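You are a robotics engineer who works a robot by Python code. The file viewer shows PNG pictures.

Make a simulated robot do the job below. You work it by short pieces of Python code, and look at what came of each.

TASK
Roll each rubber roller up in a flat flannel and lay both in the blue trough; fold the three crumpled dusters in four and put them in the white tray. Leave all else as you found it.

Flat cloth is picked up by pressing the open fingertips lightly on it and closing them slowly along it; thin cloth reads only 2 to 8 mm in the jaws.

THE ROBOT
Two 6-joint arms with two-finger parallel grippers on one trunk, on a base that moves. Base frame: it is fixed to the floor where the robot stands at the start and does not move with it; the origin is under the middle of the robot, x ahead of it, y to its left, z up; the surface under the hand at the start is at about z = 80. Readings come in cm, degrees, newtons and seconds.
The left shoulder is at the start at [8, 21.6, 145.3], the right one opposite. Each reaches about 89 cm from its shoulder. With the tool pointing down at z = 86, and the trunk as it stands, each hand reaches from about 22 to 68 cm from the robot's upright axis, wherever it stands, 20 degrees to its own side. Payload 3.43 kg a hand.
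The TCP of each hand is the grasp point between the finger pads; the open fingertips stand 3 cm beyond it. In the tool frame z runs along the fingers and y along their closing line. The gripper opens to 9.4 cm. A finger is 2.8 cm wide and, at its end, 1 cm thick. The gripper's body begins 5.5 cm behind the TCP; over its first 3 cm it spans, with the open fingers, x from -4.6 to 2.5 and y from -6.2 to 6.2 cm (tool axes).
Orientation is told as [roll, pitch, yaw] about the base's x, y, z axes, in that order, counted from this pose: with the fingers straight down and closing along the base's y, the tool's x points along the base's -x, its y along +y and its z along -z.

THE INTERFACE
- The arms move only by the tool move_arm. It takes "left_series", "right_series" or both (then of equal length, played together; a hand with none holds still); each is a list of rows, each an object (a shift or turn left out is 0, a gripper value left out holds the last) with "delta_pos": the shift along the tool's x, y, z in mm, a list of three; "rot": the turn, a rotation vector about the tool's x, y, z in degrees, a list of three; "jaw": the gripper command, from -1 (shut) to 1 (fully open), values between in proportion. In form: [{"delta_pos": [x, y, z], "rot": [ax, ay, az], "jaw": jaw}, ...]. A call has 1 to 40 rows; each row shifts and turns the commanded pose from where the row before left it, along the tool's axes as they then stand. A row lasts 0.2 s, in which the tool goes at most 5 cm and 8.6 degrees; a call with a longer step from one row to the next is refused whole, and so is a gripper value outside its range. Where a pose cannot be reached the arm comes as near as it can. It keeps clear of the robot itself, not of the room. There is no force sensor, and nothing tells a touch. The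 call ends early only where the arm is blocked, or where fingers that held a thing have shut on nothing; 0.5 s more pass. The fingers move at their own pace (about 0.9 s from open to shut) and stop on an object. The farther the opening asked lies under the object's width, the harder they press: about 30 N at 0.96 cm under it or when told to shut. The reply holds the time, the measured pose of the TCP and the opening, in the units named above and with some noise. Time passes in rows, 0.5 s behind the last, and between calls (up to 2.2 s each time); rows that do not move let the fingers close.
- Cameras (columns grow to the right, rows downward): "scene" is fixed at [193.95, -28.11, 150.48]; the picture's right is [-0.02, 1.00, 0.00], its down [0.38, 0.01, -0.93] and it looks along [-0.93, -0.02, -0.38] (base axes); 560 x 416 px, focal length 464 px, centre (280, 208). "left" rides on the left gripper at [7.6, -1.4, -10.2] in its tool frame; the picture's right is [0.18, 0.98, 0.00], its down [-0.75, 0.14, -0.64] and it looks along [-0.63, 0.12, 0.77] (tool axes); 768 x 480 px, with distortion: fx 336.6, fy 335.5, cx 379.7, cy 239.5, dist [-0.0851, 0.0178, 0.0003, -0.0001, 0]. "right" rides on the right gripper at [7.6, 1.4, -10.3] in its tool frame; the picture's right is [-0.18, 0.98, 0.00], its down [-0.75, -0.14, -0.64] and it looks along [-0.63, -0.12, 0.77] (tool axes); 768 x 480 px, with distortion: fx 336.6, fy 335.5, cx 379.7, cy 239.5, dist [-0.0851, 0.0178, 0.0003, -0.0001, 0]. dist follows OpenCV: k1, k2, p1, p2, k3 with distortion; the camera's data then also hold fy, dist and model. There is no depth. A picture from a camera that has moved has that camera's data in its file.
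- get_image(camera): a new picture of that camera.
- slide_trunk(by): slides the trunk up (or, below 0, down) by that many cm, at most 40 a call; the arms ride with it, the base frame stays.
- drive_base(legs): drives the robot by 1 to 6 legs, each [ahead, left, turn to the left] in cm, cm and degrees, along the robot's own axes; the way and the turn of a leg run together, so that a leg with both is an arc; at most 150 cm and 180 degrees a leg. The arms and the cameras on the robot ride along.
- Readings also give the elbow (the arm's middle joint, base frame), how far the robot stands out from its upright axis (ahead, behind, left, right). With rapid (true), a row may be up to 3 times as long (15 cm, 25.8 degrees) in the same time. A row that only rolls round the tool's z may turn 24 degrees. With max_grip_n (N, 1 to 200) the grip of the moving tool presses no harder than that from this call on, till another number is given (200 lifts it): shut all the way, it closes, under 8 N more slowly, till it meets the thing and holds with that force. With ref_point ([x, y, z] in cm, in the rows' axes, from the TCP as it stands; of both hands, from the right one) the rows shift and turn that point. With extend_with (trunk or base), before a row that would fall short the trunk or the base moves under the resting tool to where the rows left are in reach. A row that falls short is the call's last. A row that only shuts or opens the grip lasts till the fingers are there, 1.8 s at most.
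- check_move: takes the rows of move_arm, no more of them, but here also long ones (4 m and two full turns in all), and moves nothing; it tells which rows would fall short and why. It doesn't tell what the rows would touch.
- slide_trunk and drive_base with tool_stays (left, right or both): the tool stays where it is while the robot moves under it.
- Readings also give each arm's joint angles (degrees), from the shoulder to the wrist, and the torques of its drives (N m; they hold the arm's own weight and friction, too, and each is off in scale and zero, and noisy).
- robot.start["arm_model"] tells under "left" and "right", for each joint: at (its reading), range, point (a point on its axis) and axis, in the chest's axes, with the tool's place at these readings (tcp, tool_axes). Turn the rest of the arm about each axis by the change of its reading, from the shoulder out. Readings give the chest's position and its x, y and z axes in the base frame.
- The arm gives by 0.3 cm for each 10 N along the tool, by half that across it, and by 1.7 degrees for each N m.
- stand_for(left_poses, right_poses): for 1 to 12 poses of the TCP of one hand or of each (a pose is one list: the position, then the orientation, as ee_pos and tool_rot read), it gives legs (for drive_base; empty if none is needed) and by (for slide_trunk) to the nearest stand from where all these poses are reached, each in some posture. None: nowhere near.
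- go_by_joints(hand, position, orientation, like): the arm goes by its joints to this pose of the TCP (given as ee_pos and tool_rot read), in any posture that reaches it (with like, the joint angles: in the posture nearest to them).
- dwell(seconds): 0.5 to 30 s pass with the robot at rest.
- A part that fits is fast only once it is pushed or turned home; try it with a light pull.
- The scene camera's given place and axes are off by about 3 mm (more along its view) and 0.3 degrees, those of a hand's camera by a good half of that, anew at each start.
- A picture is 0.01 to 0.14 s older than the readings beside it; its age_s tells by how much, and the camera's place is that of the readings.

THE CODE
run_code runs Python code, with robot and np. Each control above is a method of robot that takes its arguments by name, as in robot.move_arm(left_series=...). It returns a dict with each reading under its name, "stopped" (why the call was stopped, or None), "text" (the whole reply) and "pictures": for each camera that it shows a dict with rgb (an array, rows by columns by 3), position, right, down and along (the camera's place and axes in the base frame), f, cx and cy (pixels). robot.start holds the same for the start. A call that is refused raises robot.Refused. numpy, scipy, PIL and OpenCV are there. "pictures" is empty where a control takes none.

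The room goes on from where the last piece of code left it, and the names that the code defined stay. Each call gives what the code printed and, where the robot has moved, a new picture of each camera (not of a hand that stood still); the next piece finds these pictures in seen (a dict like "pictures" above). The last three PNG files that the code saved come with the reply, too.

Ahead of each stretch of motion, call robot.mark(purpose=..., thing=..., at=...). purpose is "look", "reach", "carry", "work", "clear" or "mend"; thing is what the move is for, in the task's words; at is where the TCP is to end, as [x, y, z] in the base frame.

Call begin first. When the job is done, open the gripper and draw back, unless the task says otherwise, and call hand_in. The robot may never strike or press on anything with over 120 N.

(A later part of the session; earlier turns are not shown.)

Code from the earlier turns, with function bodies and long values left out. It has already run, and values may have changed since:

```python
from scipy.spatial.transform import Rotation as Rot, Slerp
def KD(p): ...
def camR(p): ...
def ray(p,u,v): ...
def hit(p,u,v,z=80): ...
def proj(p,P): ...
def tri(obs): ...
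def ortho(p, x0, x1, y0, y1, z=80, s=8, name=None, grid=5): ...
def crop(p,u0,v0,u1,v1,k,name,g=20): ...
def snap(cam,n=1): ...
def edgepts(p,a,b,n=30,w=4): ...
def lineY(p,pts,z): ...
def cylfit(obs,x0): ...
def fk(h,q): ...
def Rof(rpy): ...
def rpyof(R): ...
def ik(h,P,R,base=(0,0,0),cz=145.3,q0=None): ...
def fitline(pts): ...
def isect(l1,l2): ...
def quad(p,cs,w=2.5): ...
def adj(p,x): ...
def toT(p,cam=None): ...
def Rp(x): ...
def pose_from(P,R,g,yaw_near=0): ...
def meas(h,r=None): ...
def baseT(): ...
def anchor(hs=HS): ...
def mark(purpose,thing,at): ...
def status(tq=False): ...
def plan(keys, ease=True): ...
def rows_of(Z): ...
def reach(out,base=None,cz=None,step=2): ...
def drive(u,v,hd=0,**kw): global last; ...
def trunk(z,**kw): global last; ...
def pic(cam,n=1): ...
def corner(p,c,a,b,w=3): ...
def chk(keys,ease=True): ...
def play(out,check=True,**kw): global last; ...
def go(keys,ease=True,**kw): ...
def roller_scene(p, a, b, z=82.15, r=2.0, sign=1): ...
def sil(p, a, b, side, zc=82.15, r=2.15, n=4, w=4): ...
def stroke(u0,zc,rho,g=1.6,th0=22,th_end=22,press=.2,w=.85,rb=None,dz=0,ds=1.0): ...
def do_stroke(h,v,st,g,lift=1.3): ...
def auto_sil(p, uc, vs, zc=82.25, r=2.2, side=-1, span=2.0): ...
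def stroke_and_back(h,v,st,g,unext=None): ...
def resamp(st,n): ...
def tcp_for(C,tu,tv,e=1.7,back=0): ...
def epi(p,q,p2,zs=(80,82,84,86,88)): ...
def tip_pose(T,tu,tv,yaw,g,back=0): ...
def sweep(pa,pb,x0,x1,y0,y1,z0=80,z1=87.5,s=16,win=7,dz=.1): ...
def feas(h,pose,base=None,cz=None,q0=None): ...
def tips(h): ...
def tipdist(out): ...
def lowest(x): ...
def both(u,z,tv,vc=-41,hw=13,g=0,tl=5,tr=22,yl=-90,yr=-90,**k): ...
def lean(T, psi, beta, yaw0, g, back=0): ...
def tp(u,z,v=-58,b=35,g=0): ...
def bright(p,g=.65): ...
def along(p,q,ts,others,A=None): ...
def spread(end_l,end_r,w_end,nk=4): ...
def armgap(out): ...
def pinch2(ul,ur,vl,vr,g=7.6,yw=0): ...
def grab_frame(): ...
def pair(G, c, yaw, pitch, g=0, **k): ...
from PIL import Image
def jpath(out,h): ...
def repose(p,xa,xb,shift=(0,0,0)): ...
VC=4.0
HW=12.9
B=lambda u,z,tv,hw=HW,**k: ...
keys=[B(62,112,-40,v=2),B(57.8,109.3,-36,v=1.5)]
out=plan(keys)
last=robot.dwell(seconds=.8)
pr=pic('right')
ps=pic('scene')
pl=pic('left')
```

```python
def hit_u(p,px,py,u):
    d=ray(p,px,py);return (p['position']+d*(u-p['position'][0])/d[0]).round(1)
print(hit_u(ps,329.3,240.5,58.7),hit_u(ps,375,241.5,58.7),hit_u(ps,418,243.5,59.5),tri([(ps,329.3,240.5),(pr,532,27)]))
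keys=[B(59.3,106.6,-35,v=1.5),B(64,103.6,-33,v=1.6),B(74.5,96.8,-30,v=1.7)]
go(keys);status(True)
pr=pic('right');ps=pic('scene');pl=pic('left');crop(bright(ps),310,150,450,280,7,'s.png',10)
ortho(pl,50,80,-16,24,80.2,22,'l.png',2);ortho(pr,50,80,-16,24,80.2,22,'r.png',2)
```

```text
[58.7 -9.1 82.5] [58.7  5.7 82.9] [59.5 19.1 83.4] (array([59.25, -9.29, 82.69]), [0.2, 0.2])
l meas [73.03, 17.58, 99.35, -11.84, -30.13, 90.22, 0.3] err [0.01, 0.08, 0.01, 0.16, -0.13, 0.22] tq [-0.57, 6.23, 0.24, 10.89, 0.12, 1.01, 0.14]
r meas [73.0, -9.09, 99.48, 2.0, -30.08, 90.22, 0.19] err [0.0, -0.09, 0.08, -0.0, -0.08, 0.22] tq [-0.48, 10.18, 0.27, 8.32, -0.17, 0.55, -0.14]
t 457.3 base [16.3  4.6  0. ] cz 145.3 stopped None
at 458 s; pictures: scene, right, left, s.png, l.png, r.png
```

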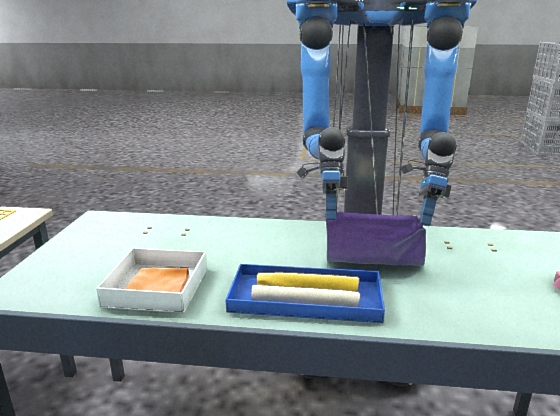

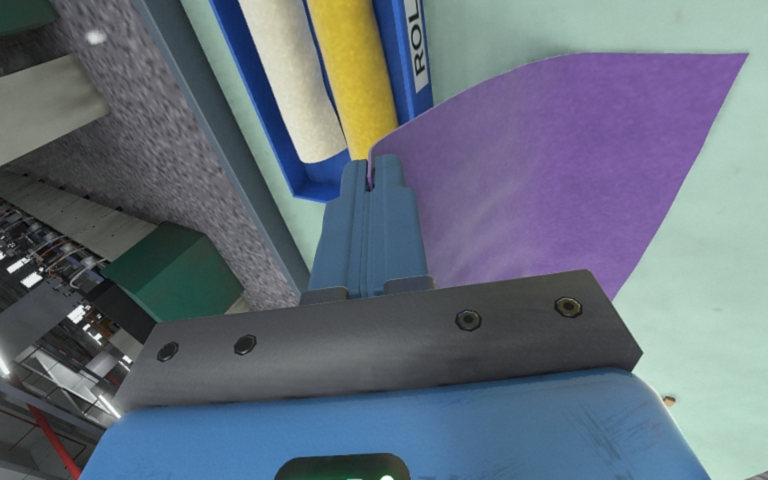

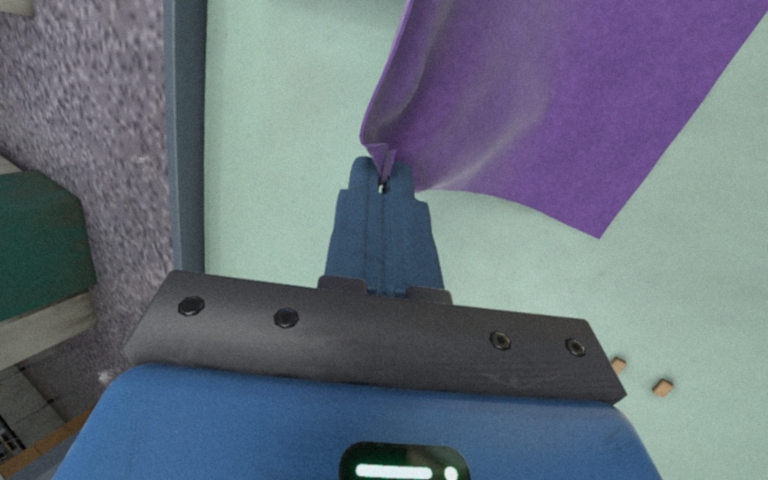

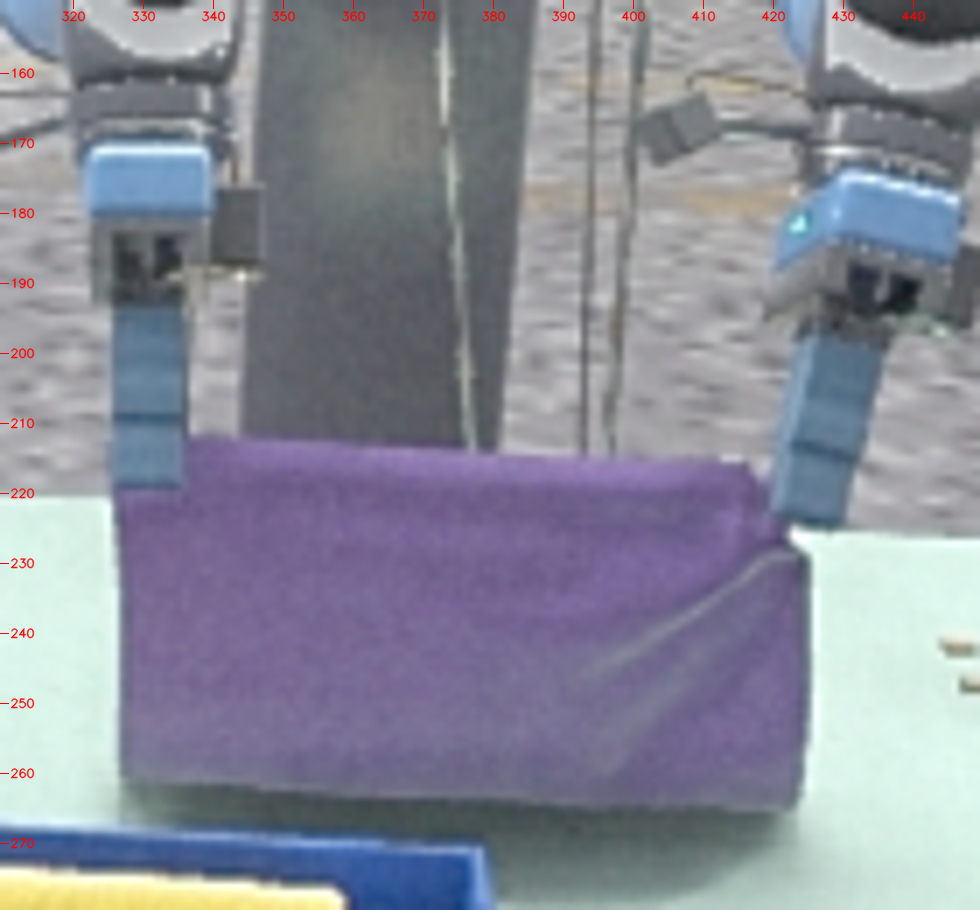

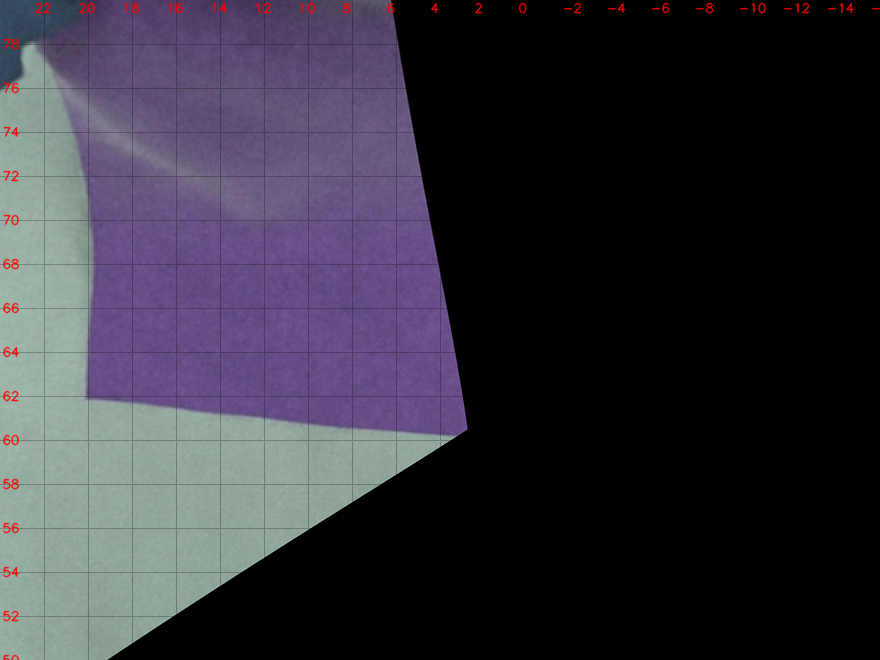

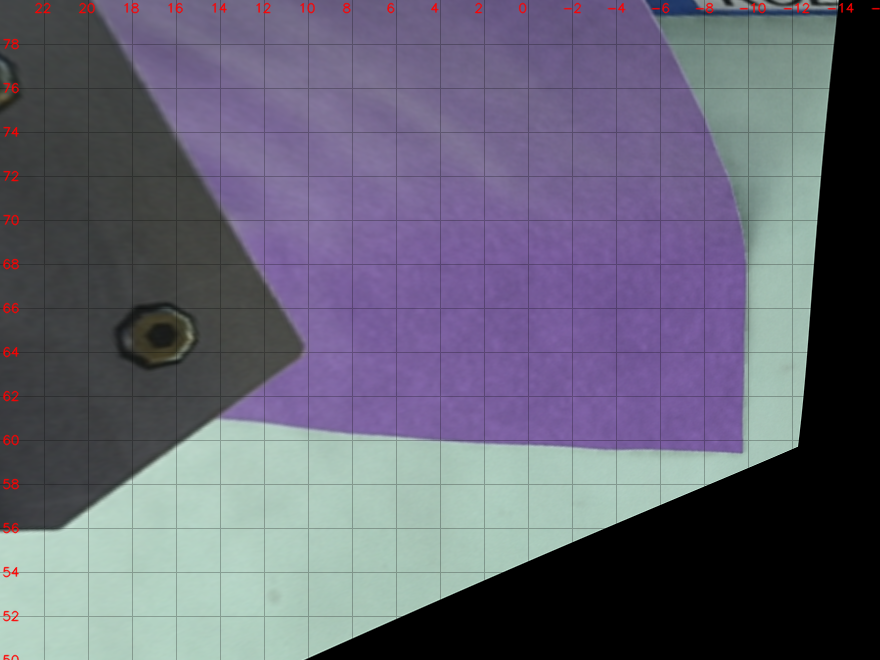

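```python
Tr=np.array([61.2,-8.6,81.5]);Tl=np.array([63.7,17.1,81.6])
def FB(d,b,g=0,back=0,**k): return dict(l=lean(Tl+d,-14,b,90,g,back),r=lean(Tr+d,-2,b,90,g,back),**k)
keys=[dict(l=tip_pose([75,16.9,93.2],-12,-34,86,0),r=tip_pose([73.6,-8.85,93.2],1,-34,89,0),v=1.8),FB([7,0,7.5],42,v=2),FB([2,0,3],46,v=1.8),FB([0,0,0],46,v=1.1)]
out=plan(keys);print(tipdist(out).round(1),armgap(out),lowest(out['left'][-1]),lowest(out['right'][-1]))
mark('work','purple duster (first fold)',[60.3,4.3,83.6])
go(keys);status(True)
pr=pic('right');ps=pic('scene');pl=pic('left');crop(bright(ps),310,190,450,280,7,'s.png',10)
crop(bright(pl),240,40,540,280,3,'l.png',20);crop(bright(pr),240,40,540,280,3,'r.png',20)
```

```text
[25.8 25.8 25.8 25.8 25.8 25.8 25.8 25.8 25.8 25.8 25.8 25.8 25.8 25.8
 25.8 25.8] [13.9, 13.7, 13.3, 12.6, 12.5, 12.6, 12.6, 12.7, 12.7] (80.88, 83.04) (80.78, 82.94)
l meas [61.6, 17.68, 83.75, -10.75, -44.42, 76.12, 0.3] err [-0.01, 0.05, 0.07, 0.38, 0.22, 0.12] tq [-0.2, 1.45, 0.45, 10.75, 0.06, 1.33, 0.06]
r meas [58.99, -8.56, 83.61, -1.45, -45.98, 88.06, 0.19] err [-0.05, -0.04, 0.03, 0.16, -0.01, 0.06] tq [-0.38, 2.27, 0.27, 7.59, -0.32, 0.53, -0.21]
t 461.3 base [16.3  4.6  0. ] cz 145.3 stopped None
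at 461 s; pictures: scene, right, left, s.png, l.png, r.png
```

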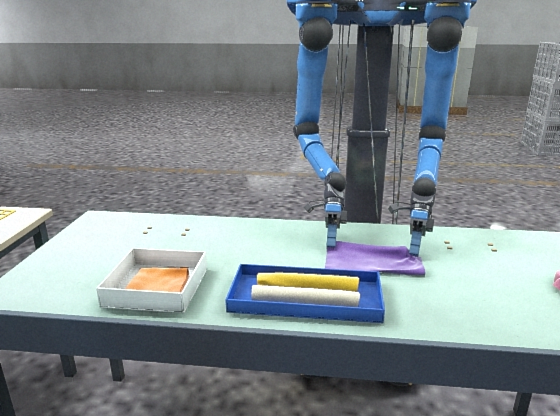

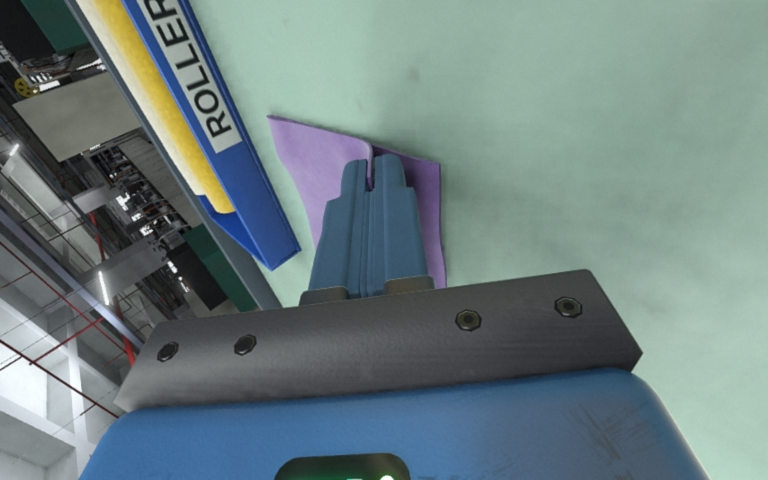

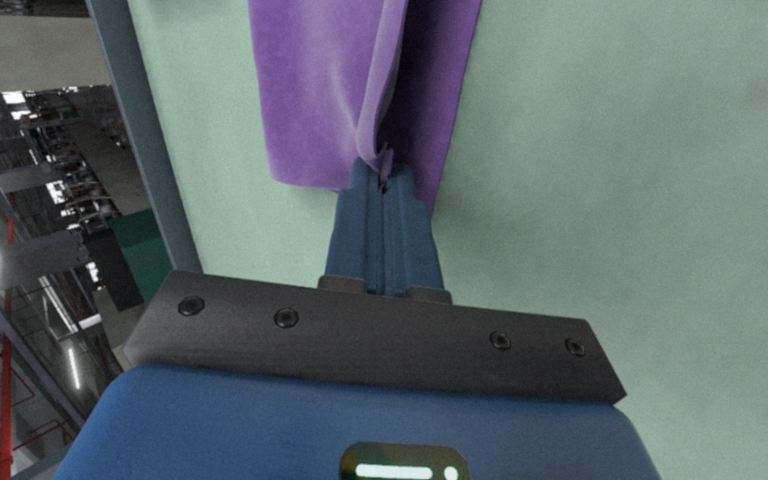

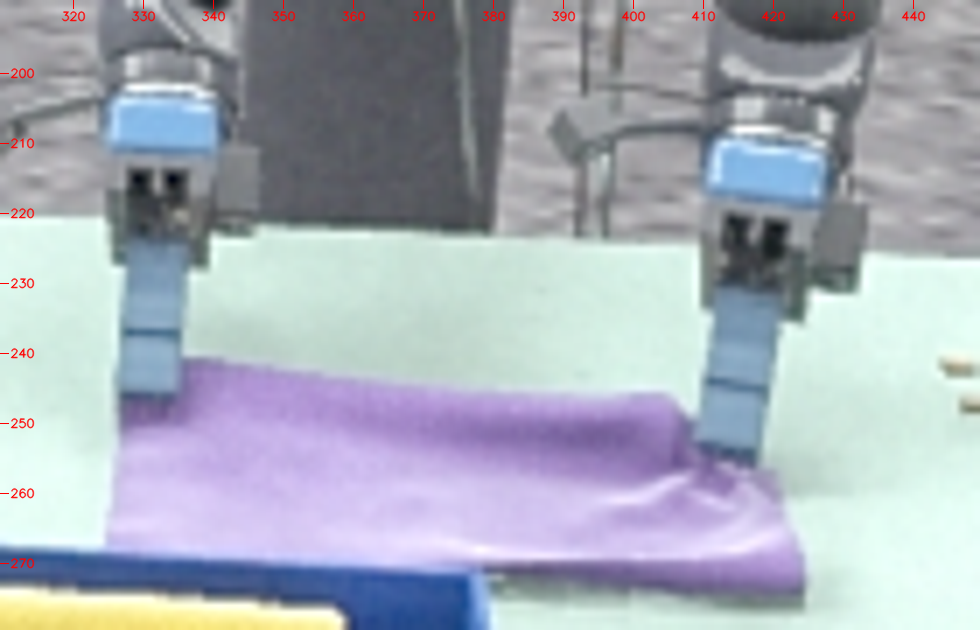

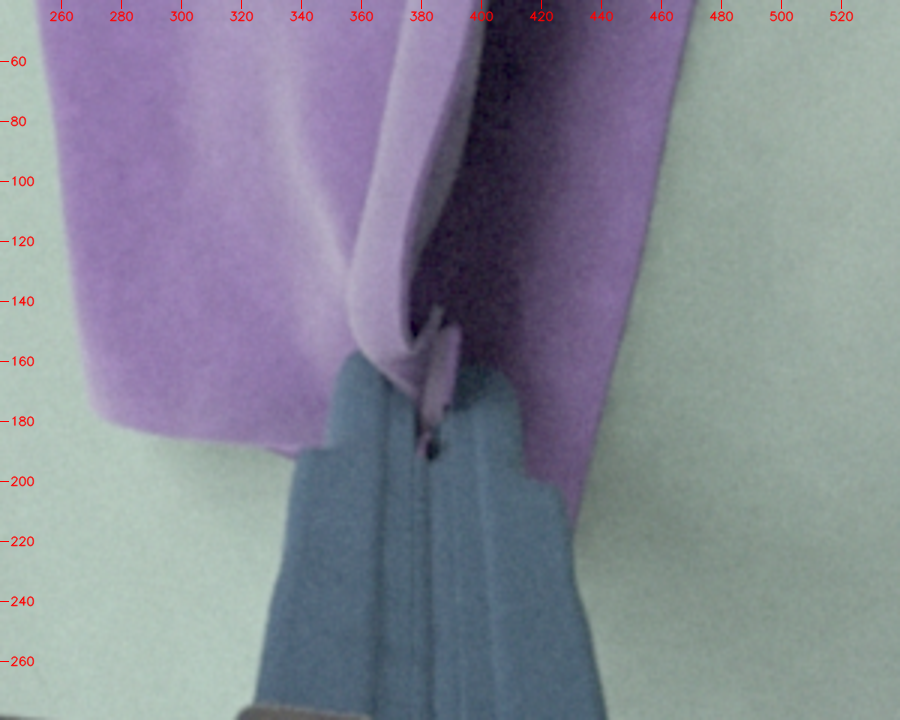

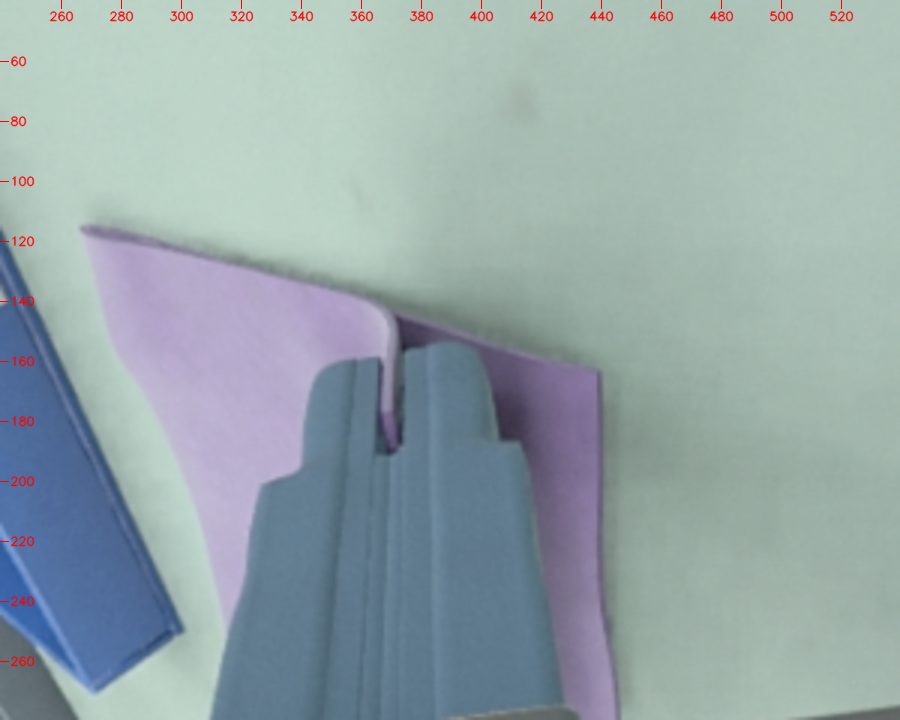

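```python
print('R low corner',hit(pr,439.5,163,80.15).round(1),'crease',hit(pr,267,116,80.4).round(1),hit(pr,445,280,80.15).round(1))
print('L hem',hit(pl,433,210,80.15).round(1),hit(pl,470,45,80.15).round(1),'crease',hit(pl,272,177,80.8).round(1),hit(pl,255,45,80.8).round(1),'side',hit(pl,338,192,80.3).round(1))
```

```text
R low corner [58.8 -9.7 80.2] crease [ 73.4 -10.4  80.4] [59.3 -2.4 80.2]
L hem [61.9 18.3 80.2] [61.  11.5 80.2] crease [75.8 20.2 80.8] [75.7 11.5 80.8] side [68.7 19.4 80.3]
at 461 s; pictures: none, as the robot has not moved
```

```python
Tr=np.array([60.7,-8.65,81.5])
keys=[FB([0,0,0],46,n=1),FB([-.2,0,.15],46,g=1.7,n=2),FB([-.5,0,.3],46,g=1.8,n=2),FB([-3.4,0,1.0],46,g=1.8,v=1.3),FB([-4.5,0,5],42,g=2.5,v=2.5),
      dict(l=tip_pose([60.5,14,93],-4,-26,50,5),r=tip_pose([61,-7,93],2,-20,120,5),v=3.5)]
out=plan(keys);print(armgap(out),min(lowest(x)[0] for x in out['left']),min(lowest(x)[0] for x in out['right']))
mark('clear','purple duster',[59.5,4,96])
go(keys);status()
pr=pic('right');ps=pic('scene',3);pl=pic('left');crop(bright(ps),310,200,450,290,7,'s.png',10)
ortho(pl,52,80,-14,24,80.4,24,'l.png',2);ortho(pr,52,80,-14,24,80.4,24,'r.png',2)
```

```text
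[12.6, 12.6, 12.6, 12.6, 12.7, 12.5, 11.4, 10.4, 10.1] 80.42 80.32
l meas [59.19, 14.26, 95.72, -3.94, -25.97, 49.79, 5.0] err [0.0, 0.06, 0.03, 0.06, 0.03, -0.21]
r meas [59.95, -7.12, 95.9, 2.11, -20.12, 120.03, 5.1] err [-0.02, -0.02, 0.08, 0.11, -0.12, 0.03]
t 465.5 base [16.3  4.6  0. ] cz 145.3 stopped None
at 466 s; pictures: scene, right, left, s.png, l.png, r.png
```

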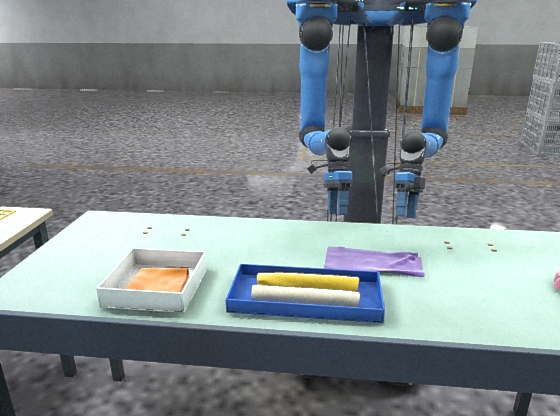

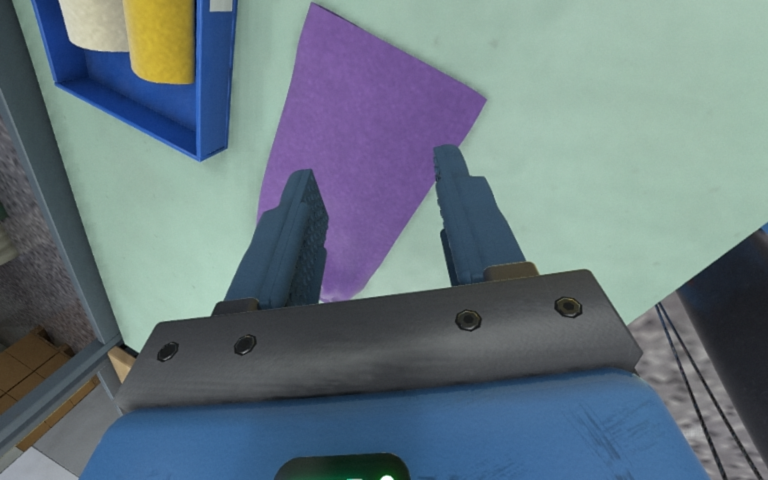

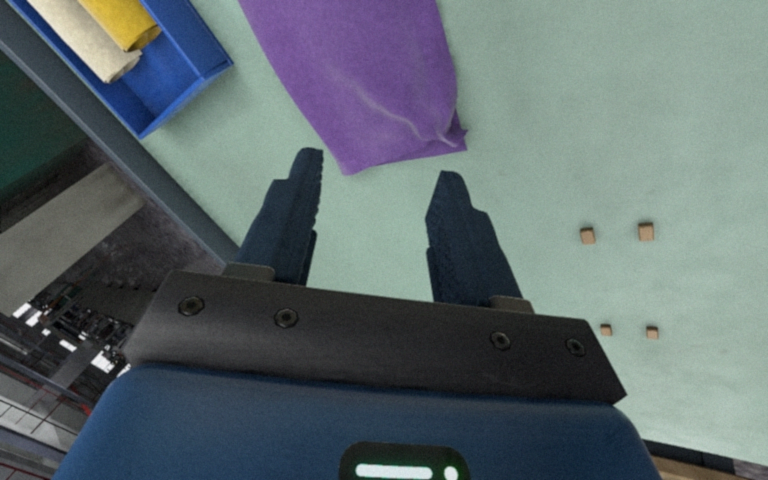

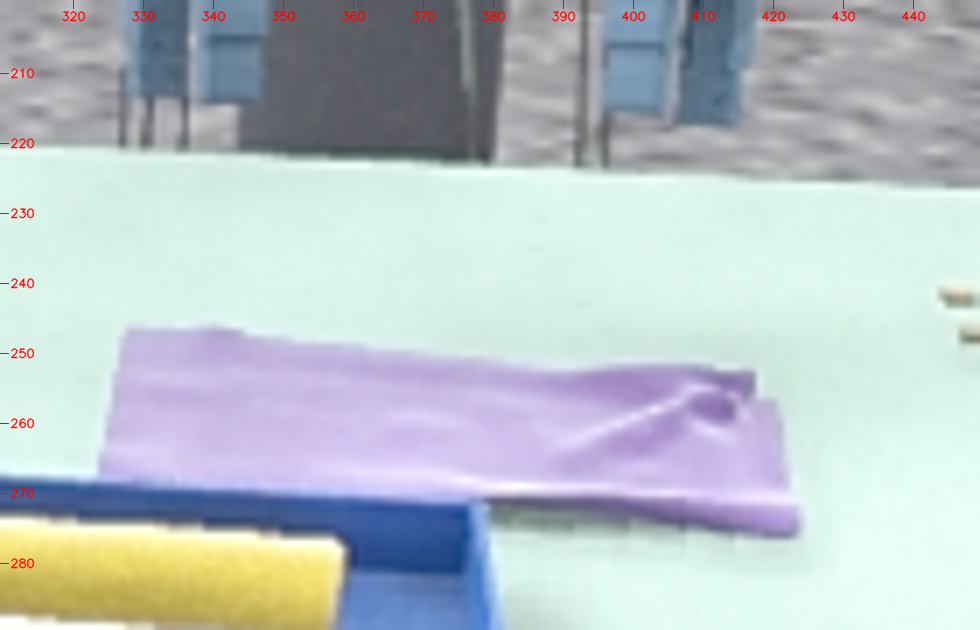

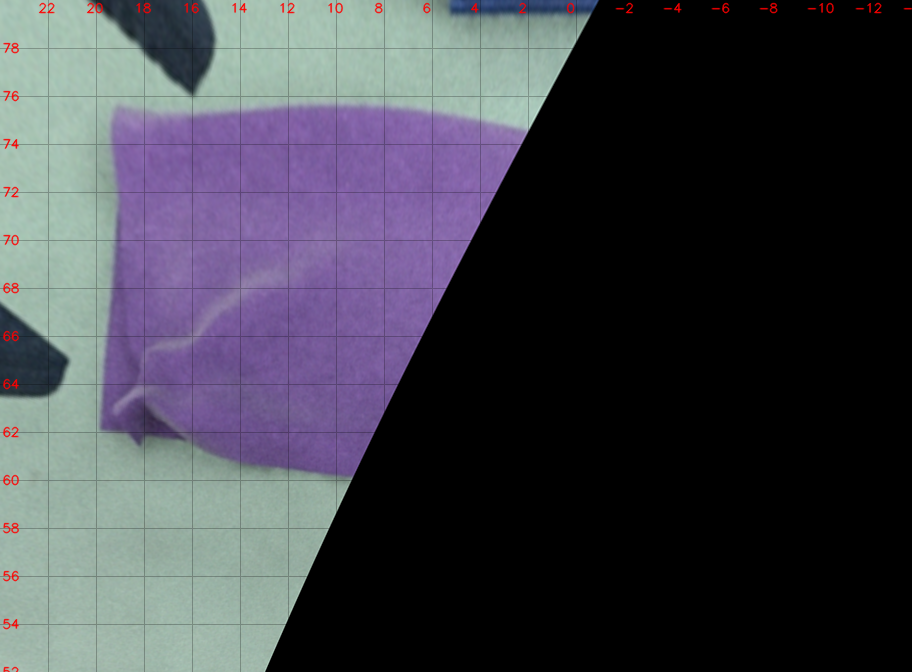

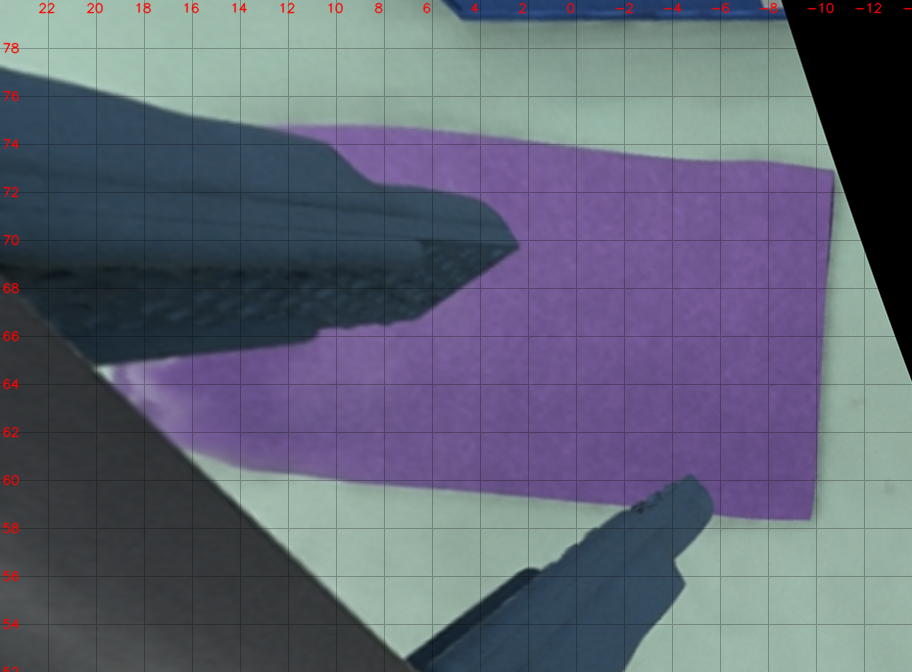

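```python
vl,vr,yw=4.95,4.4,-4
hl=tip_pose([62.3,vl,98],0,-17,yw,7.6);hr=tip_pose([71.6,vr,98],0,9,180+yw,7.6)
keys=[dict(l=tip_pose([60,10,96],-2,-21,22,6.5),r=tip_pose([68.5,-3,96.5],1,-4,150,6.5),v=3),dict(l=hl,r=hr,v=3)]
out=plan(keys);print(armgap(out),chk(keys)['text'])
```

```text
[10.1, 7.5, 5.8, 4.5, 2.9, -0.1] every row is in reach
at 466 s; pictures: scene
```

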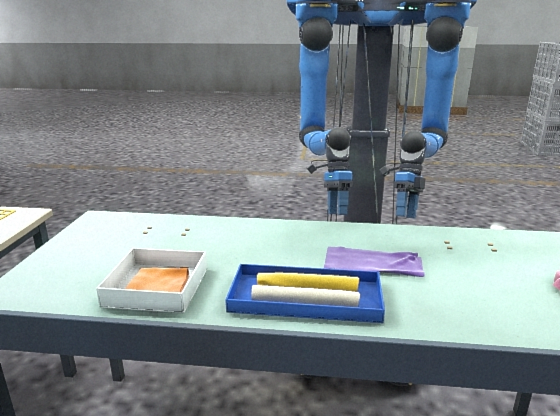

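```python
def gap2(xl,xr,b,c):
    Rb=Rot.from_euler('z',b[2],degrees=True).as_matrix();S={};Nm={};ok=[]
    for h,x in(('left',np.array(xl)),('right',np.array(xr))):
        q,e=ik(h,x[:3],Rp(x),b,c,last[h+'_joint angles']);ok.append(e<.05);p,R,pts=fk(h,q);W=lambda a:Rb@a+[b[0],b[1],c];L=[];nm=[]
        for i,(a0,a1,r) in enumerate(((pts[1],pts[3],5),(pts[3],pts[4],4.3),(pts[4],pts[5],4),(pts[5],p-9*R[:,2],3.9))):L+=[(*W(a0+(a1-a0)*t),r) for t in np.linspace(0,1,10)];nm+=['seg%d.%d'%(i,j) for j in range(10)]
        A=[(*W(p+R@[a,y,z]),1.3) for a in(-3.3,-1,1.2) for y in np.linspace(-5,5,6) for z in(-6.8,-9.5)];L+=A;nm+=['body']*len(A);L+=[(*W(p+R@[8.3,0,-11]),2.6)];nm+=['cam']
        A=[(*W(p+R@[0,y*(x[6]/2+.5),z]),1.4) for y in(-1,1) for z in(2,0,-2,-4)];L+=A;nm+=['fing']*8
        S[h]=np.array(L);Nm[h]=nm
    d=np.linalg.norm(S['left'][:,None,:3]-S['right'][None,:,:3],axis=2)-S['left'][:,None,3]-S['right'][None,:,3];i,j=np.unravel_index(d.argmin(),d.shape)
    return round(float(d.min()),1),Nm['left'][i],Nm['right'][j],ok
PL=tip_pose([64,vl,80.17],0,-16,yw,7.6);PR=tip_pose([71.4,vr,80.03],0,10,180+yw,7.6)
print('old',gap2(tip_pose([62.5,-42,80.17],0,-16,0,7.6),tip_pose([69.9,-42,80.03],0,10,180,7.6),(16.3,-54,0),132.3))
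for bv in (4.6,-2,-7.4,-12):
    print(bv,gap2(PL,PR,(16.3,bv,0),132.3),gap2(hl,hr,(16.3,bv,0),145.3),gap2(tip_pose([61,vl,98],0,-18,yw,7.6),tip_pose([72,vr,98],0,8,180+yw,7.6),(16.3,bv,0),145.3))
```

```text
old (2.2, 'seg2.9', 'seg2.3', [True, True])
4.6 (-0.5, 'seg3.1', 'seg2.2', [True, True]) (-0.1, 'seg3.3', 'seg2.2', [True, True]) (0.4, 'seg3.4', 'seg2.1', [True, True])
-2 (1.2, 'seg2.9', 'seg2.3', [True, True]) (1.8, 'seg3.3', 'seg2.2', [True, True]) (2.6, 'seg3.3', 'seg2.1', [True, True])
-7.4 (2.7, 'seg2.9', 'seg2.3', [True, True]) (3.3, 'seg3.1', 'seg2.2', [True, True]) (4.1, 'seg3.2', 'seg2.2', [True, True])
-12 (2.0, 'body', 'body', [True, False]) (4.6, 'seg2.9', 'seg2.3', [True, True]) (5.6, 'seg2.9', 'seg2.2', [True, True])
at 466 s; pictures: none, as the robot has not moved
```

```python
mark('reach','purple duster (second fold)',[67.5,4.7,83])
drive(16.3,-7.4,0)
hl=tip_pose([62.8,vl,98],0,-17,yw,7.6);hr=tip_pose([71.6,vr,98],0,9,180+yw,7.6)
keys=[dict(l=tip_pose([60.5,4,96],-2,-21,20,6.5),r=tip_pose([69.5,-6,96.5],1,-3,152,6.5),v=3.5),dict(l=hl,r=hr,v=3)]
out=plan(keys);print(armgap(out));go(keys);status()
pr=pic('right');pl=pic('left')
ortho(pl,52,80,-14,24,80.4,24,'l.png',2);ortho(pr,52,80,-14,24,80.4,24,'r.png',2)
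```

```text
[10.2, 6.7, 4.5, 3.6, 3.8, 3.2]
l meas [61.87, 5.15, 100.88, 0.0, -17.15, -4.2, 7.7] err [-0.05, 0.2, 0.01, 0.0, -0.15, -0.2]
r meas [72.07, 4.66, 101.0, -0.17, 9.03, 176.06, 7.7] err [0.0, 0.26, 0.04, -0.17, 0.03, 0.06]
t 469.8 base [16.2 -7.4  0. ] cz 145.3 stopped None
at 470 s; pictures: scene, right, left, l.png, r.png
```

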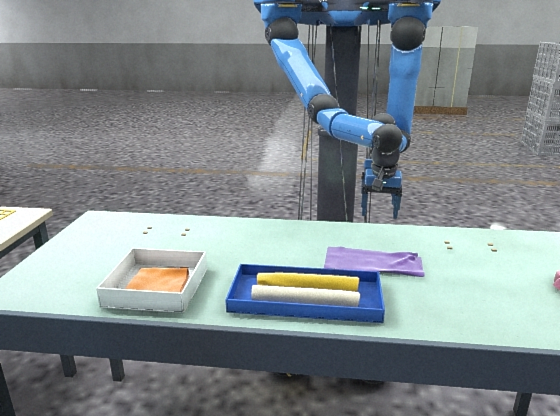

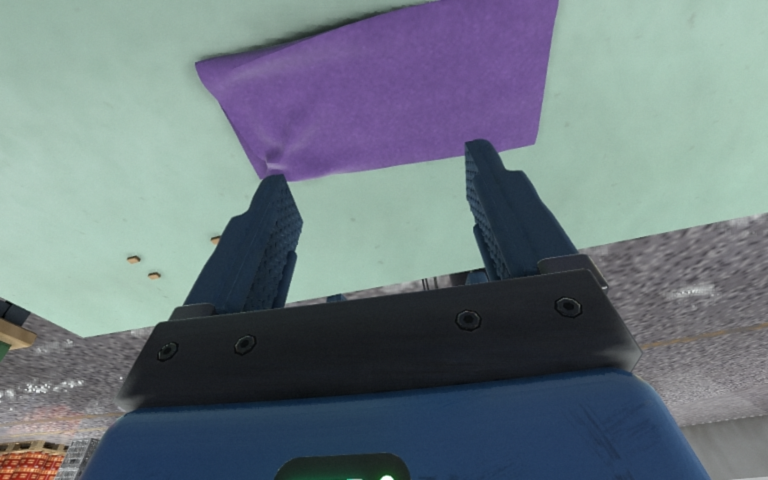

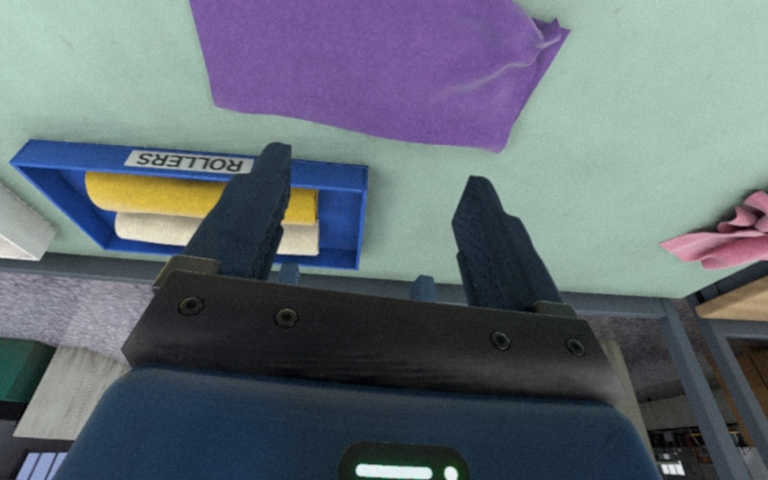

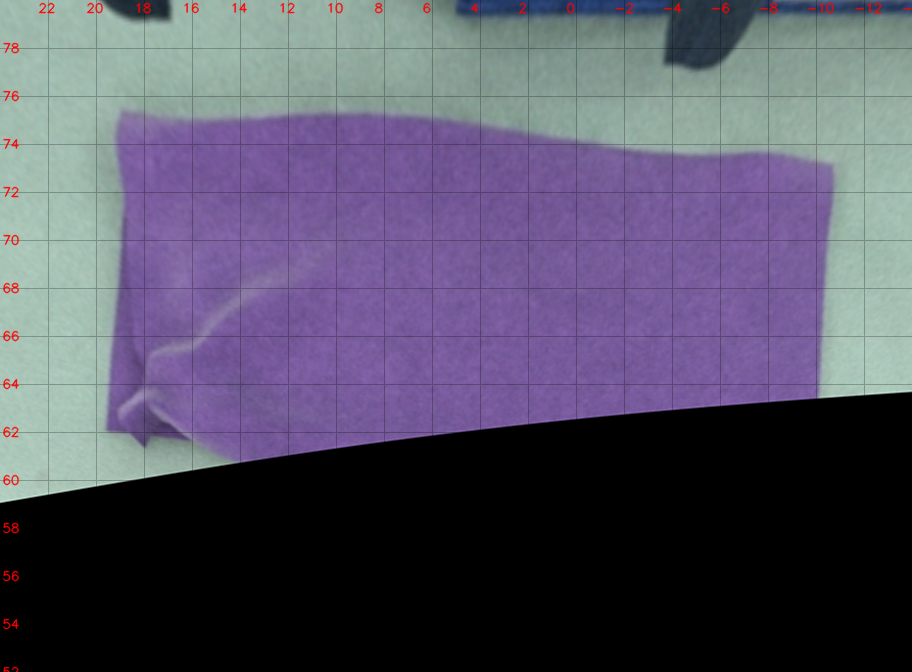

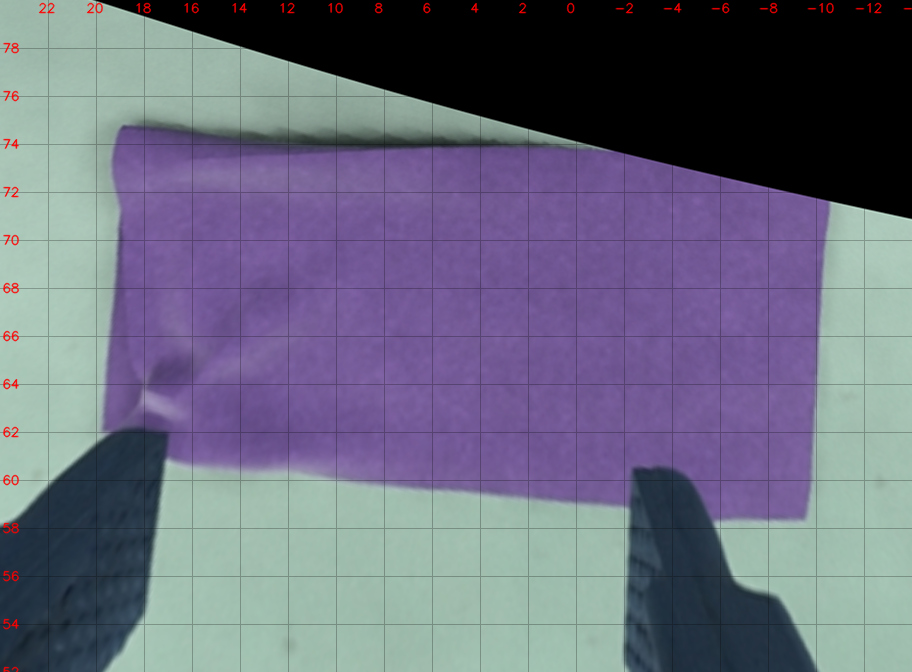

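```python
trunk(132.3);status()
L,R_=pinch2(64.2,71.6,4.6,4.15,yw=-4)
pr=pic('right');pl=pic('left');ps=pic('scene')
crop(bright(ps),310,200,450,290,7,'s.png',10)
```

```text
l meas [61.95, 5.18, 87.92, 0.03, -17.15, -4.1, 7.7] err [0.0, 0.0, 0.0, 0.0, 0.0, 0.0]
r meas [72.08, 4.62, 88.05, -0.16, 8.93, 175.96, 7.7] err [0.0, 0.0, 0.0, 0.0, 0.0, 0.0]
t 471.9 base [16.3 -7.4  0. ] cz 132.3 stopped None
[3.0, 2.3, 2.5, 2.6]
l meas [63.29, 4.5, 83.5, -0.83, -16.28, -3.96, 7.29] err [-0.09, -0.1, 0.45, -0.83, -0.28, 0.04] tq [-0.26, 1.83, 0.38, 5.87, -0.19, -0.26, 0.04]
r meas [72.11, 4.19, 83.35, 0.46, 9.89, 176.22, 7.56] err [-0.01, 0.04, 0.37, 0.46, -0.11, 0.22] tq [0.04, 16.6, 0.36, 5.31, -0.25, 0.18, -0.1]
t 473.7 base [16.  -7.4  0. ] cz 132.3 stopped None
at 474 s; pictures: scene, right, left, s.png
```

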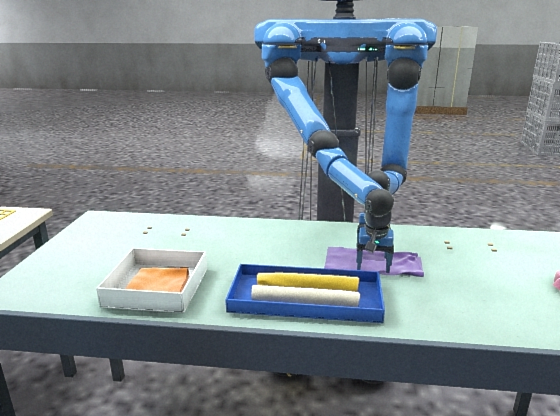

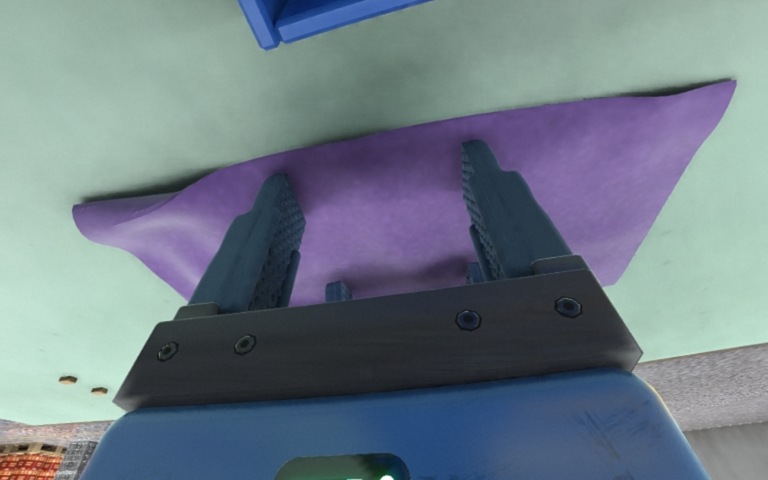

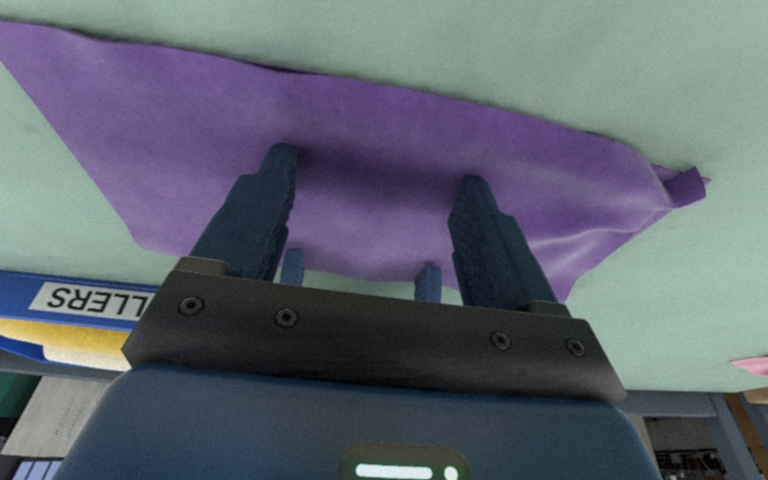

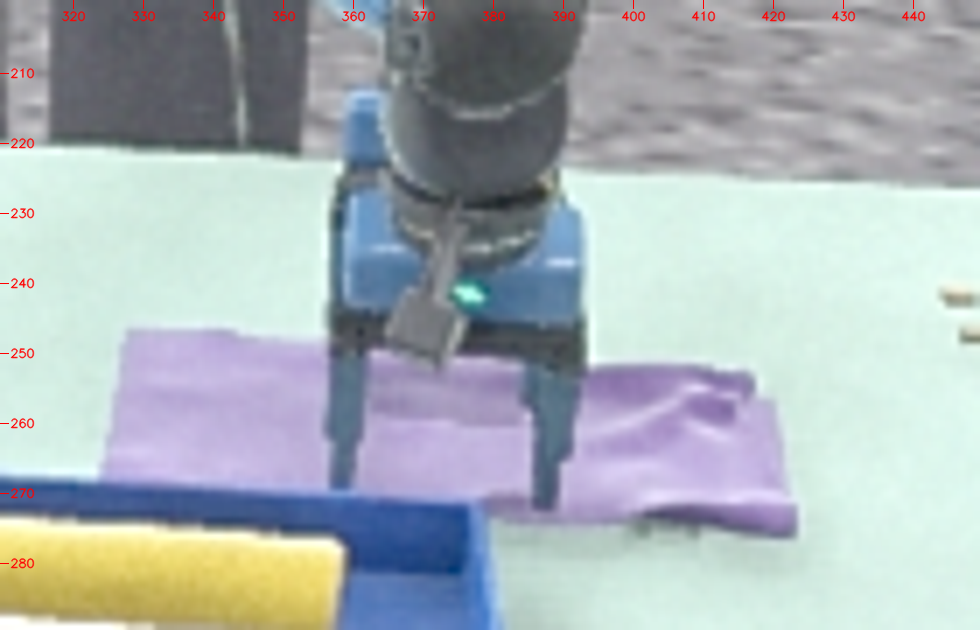

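```python
mark('work','purple duster (second fold)',[67,4.4,83])
go([dict(l=L(80.3,0,-1.15),r=R_(80.13,0,-1.15),n=7)],ease=False);status(True)
pr=pic('right');pl=pic('left');ps=pic('scene')
crop(bright(ps),310,200,450,290,7,'s.png',10);crop(bright(pl),200,20,560,290,3,'l.png');crop(bright(pr),200,20,560,290,3,'r.png')
```

```text
l meas [62.2, 4.52, 83.52, -0.47, -16.2, -3.71, 1.11] err [-0.02, -0.08, 0.34, -0.47, -0.2, 0.29] tq [-0.2, 2.52, 0.3, 6.23, 0.11, -0.07, 0.05]
r meas [71.01, 4.24, 83.35, 0.03, 9.82, 176.35, 0.76] err [0.04, 0.09, 0.27, 0.03, -0.18, 0.35] tq [-0.22, 17.22, 0.26, 5.72, -0.14, -0.21, -0.14]
t 476.0 base [16.1 -7.4  0. ] cz 132.2 stopped None
at 476 s; pictures: scene, right, left, s.png, l.png, r.png
```

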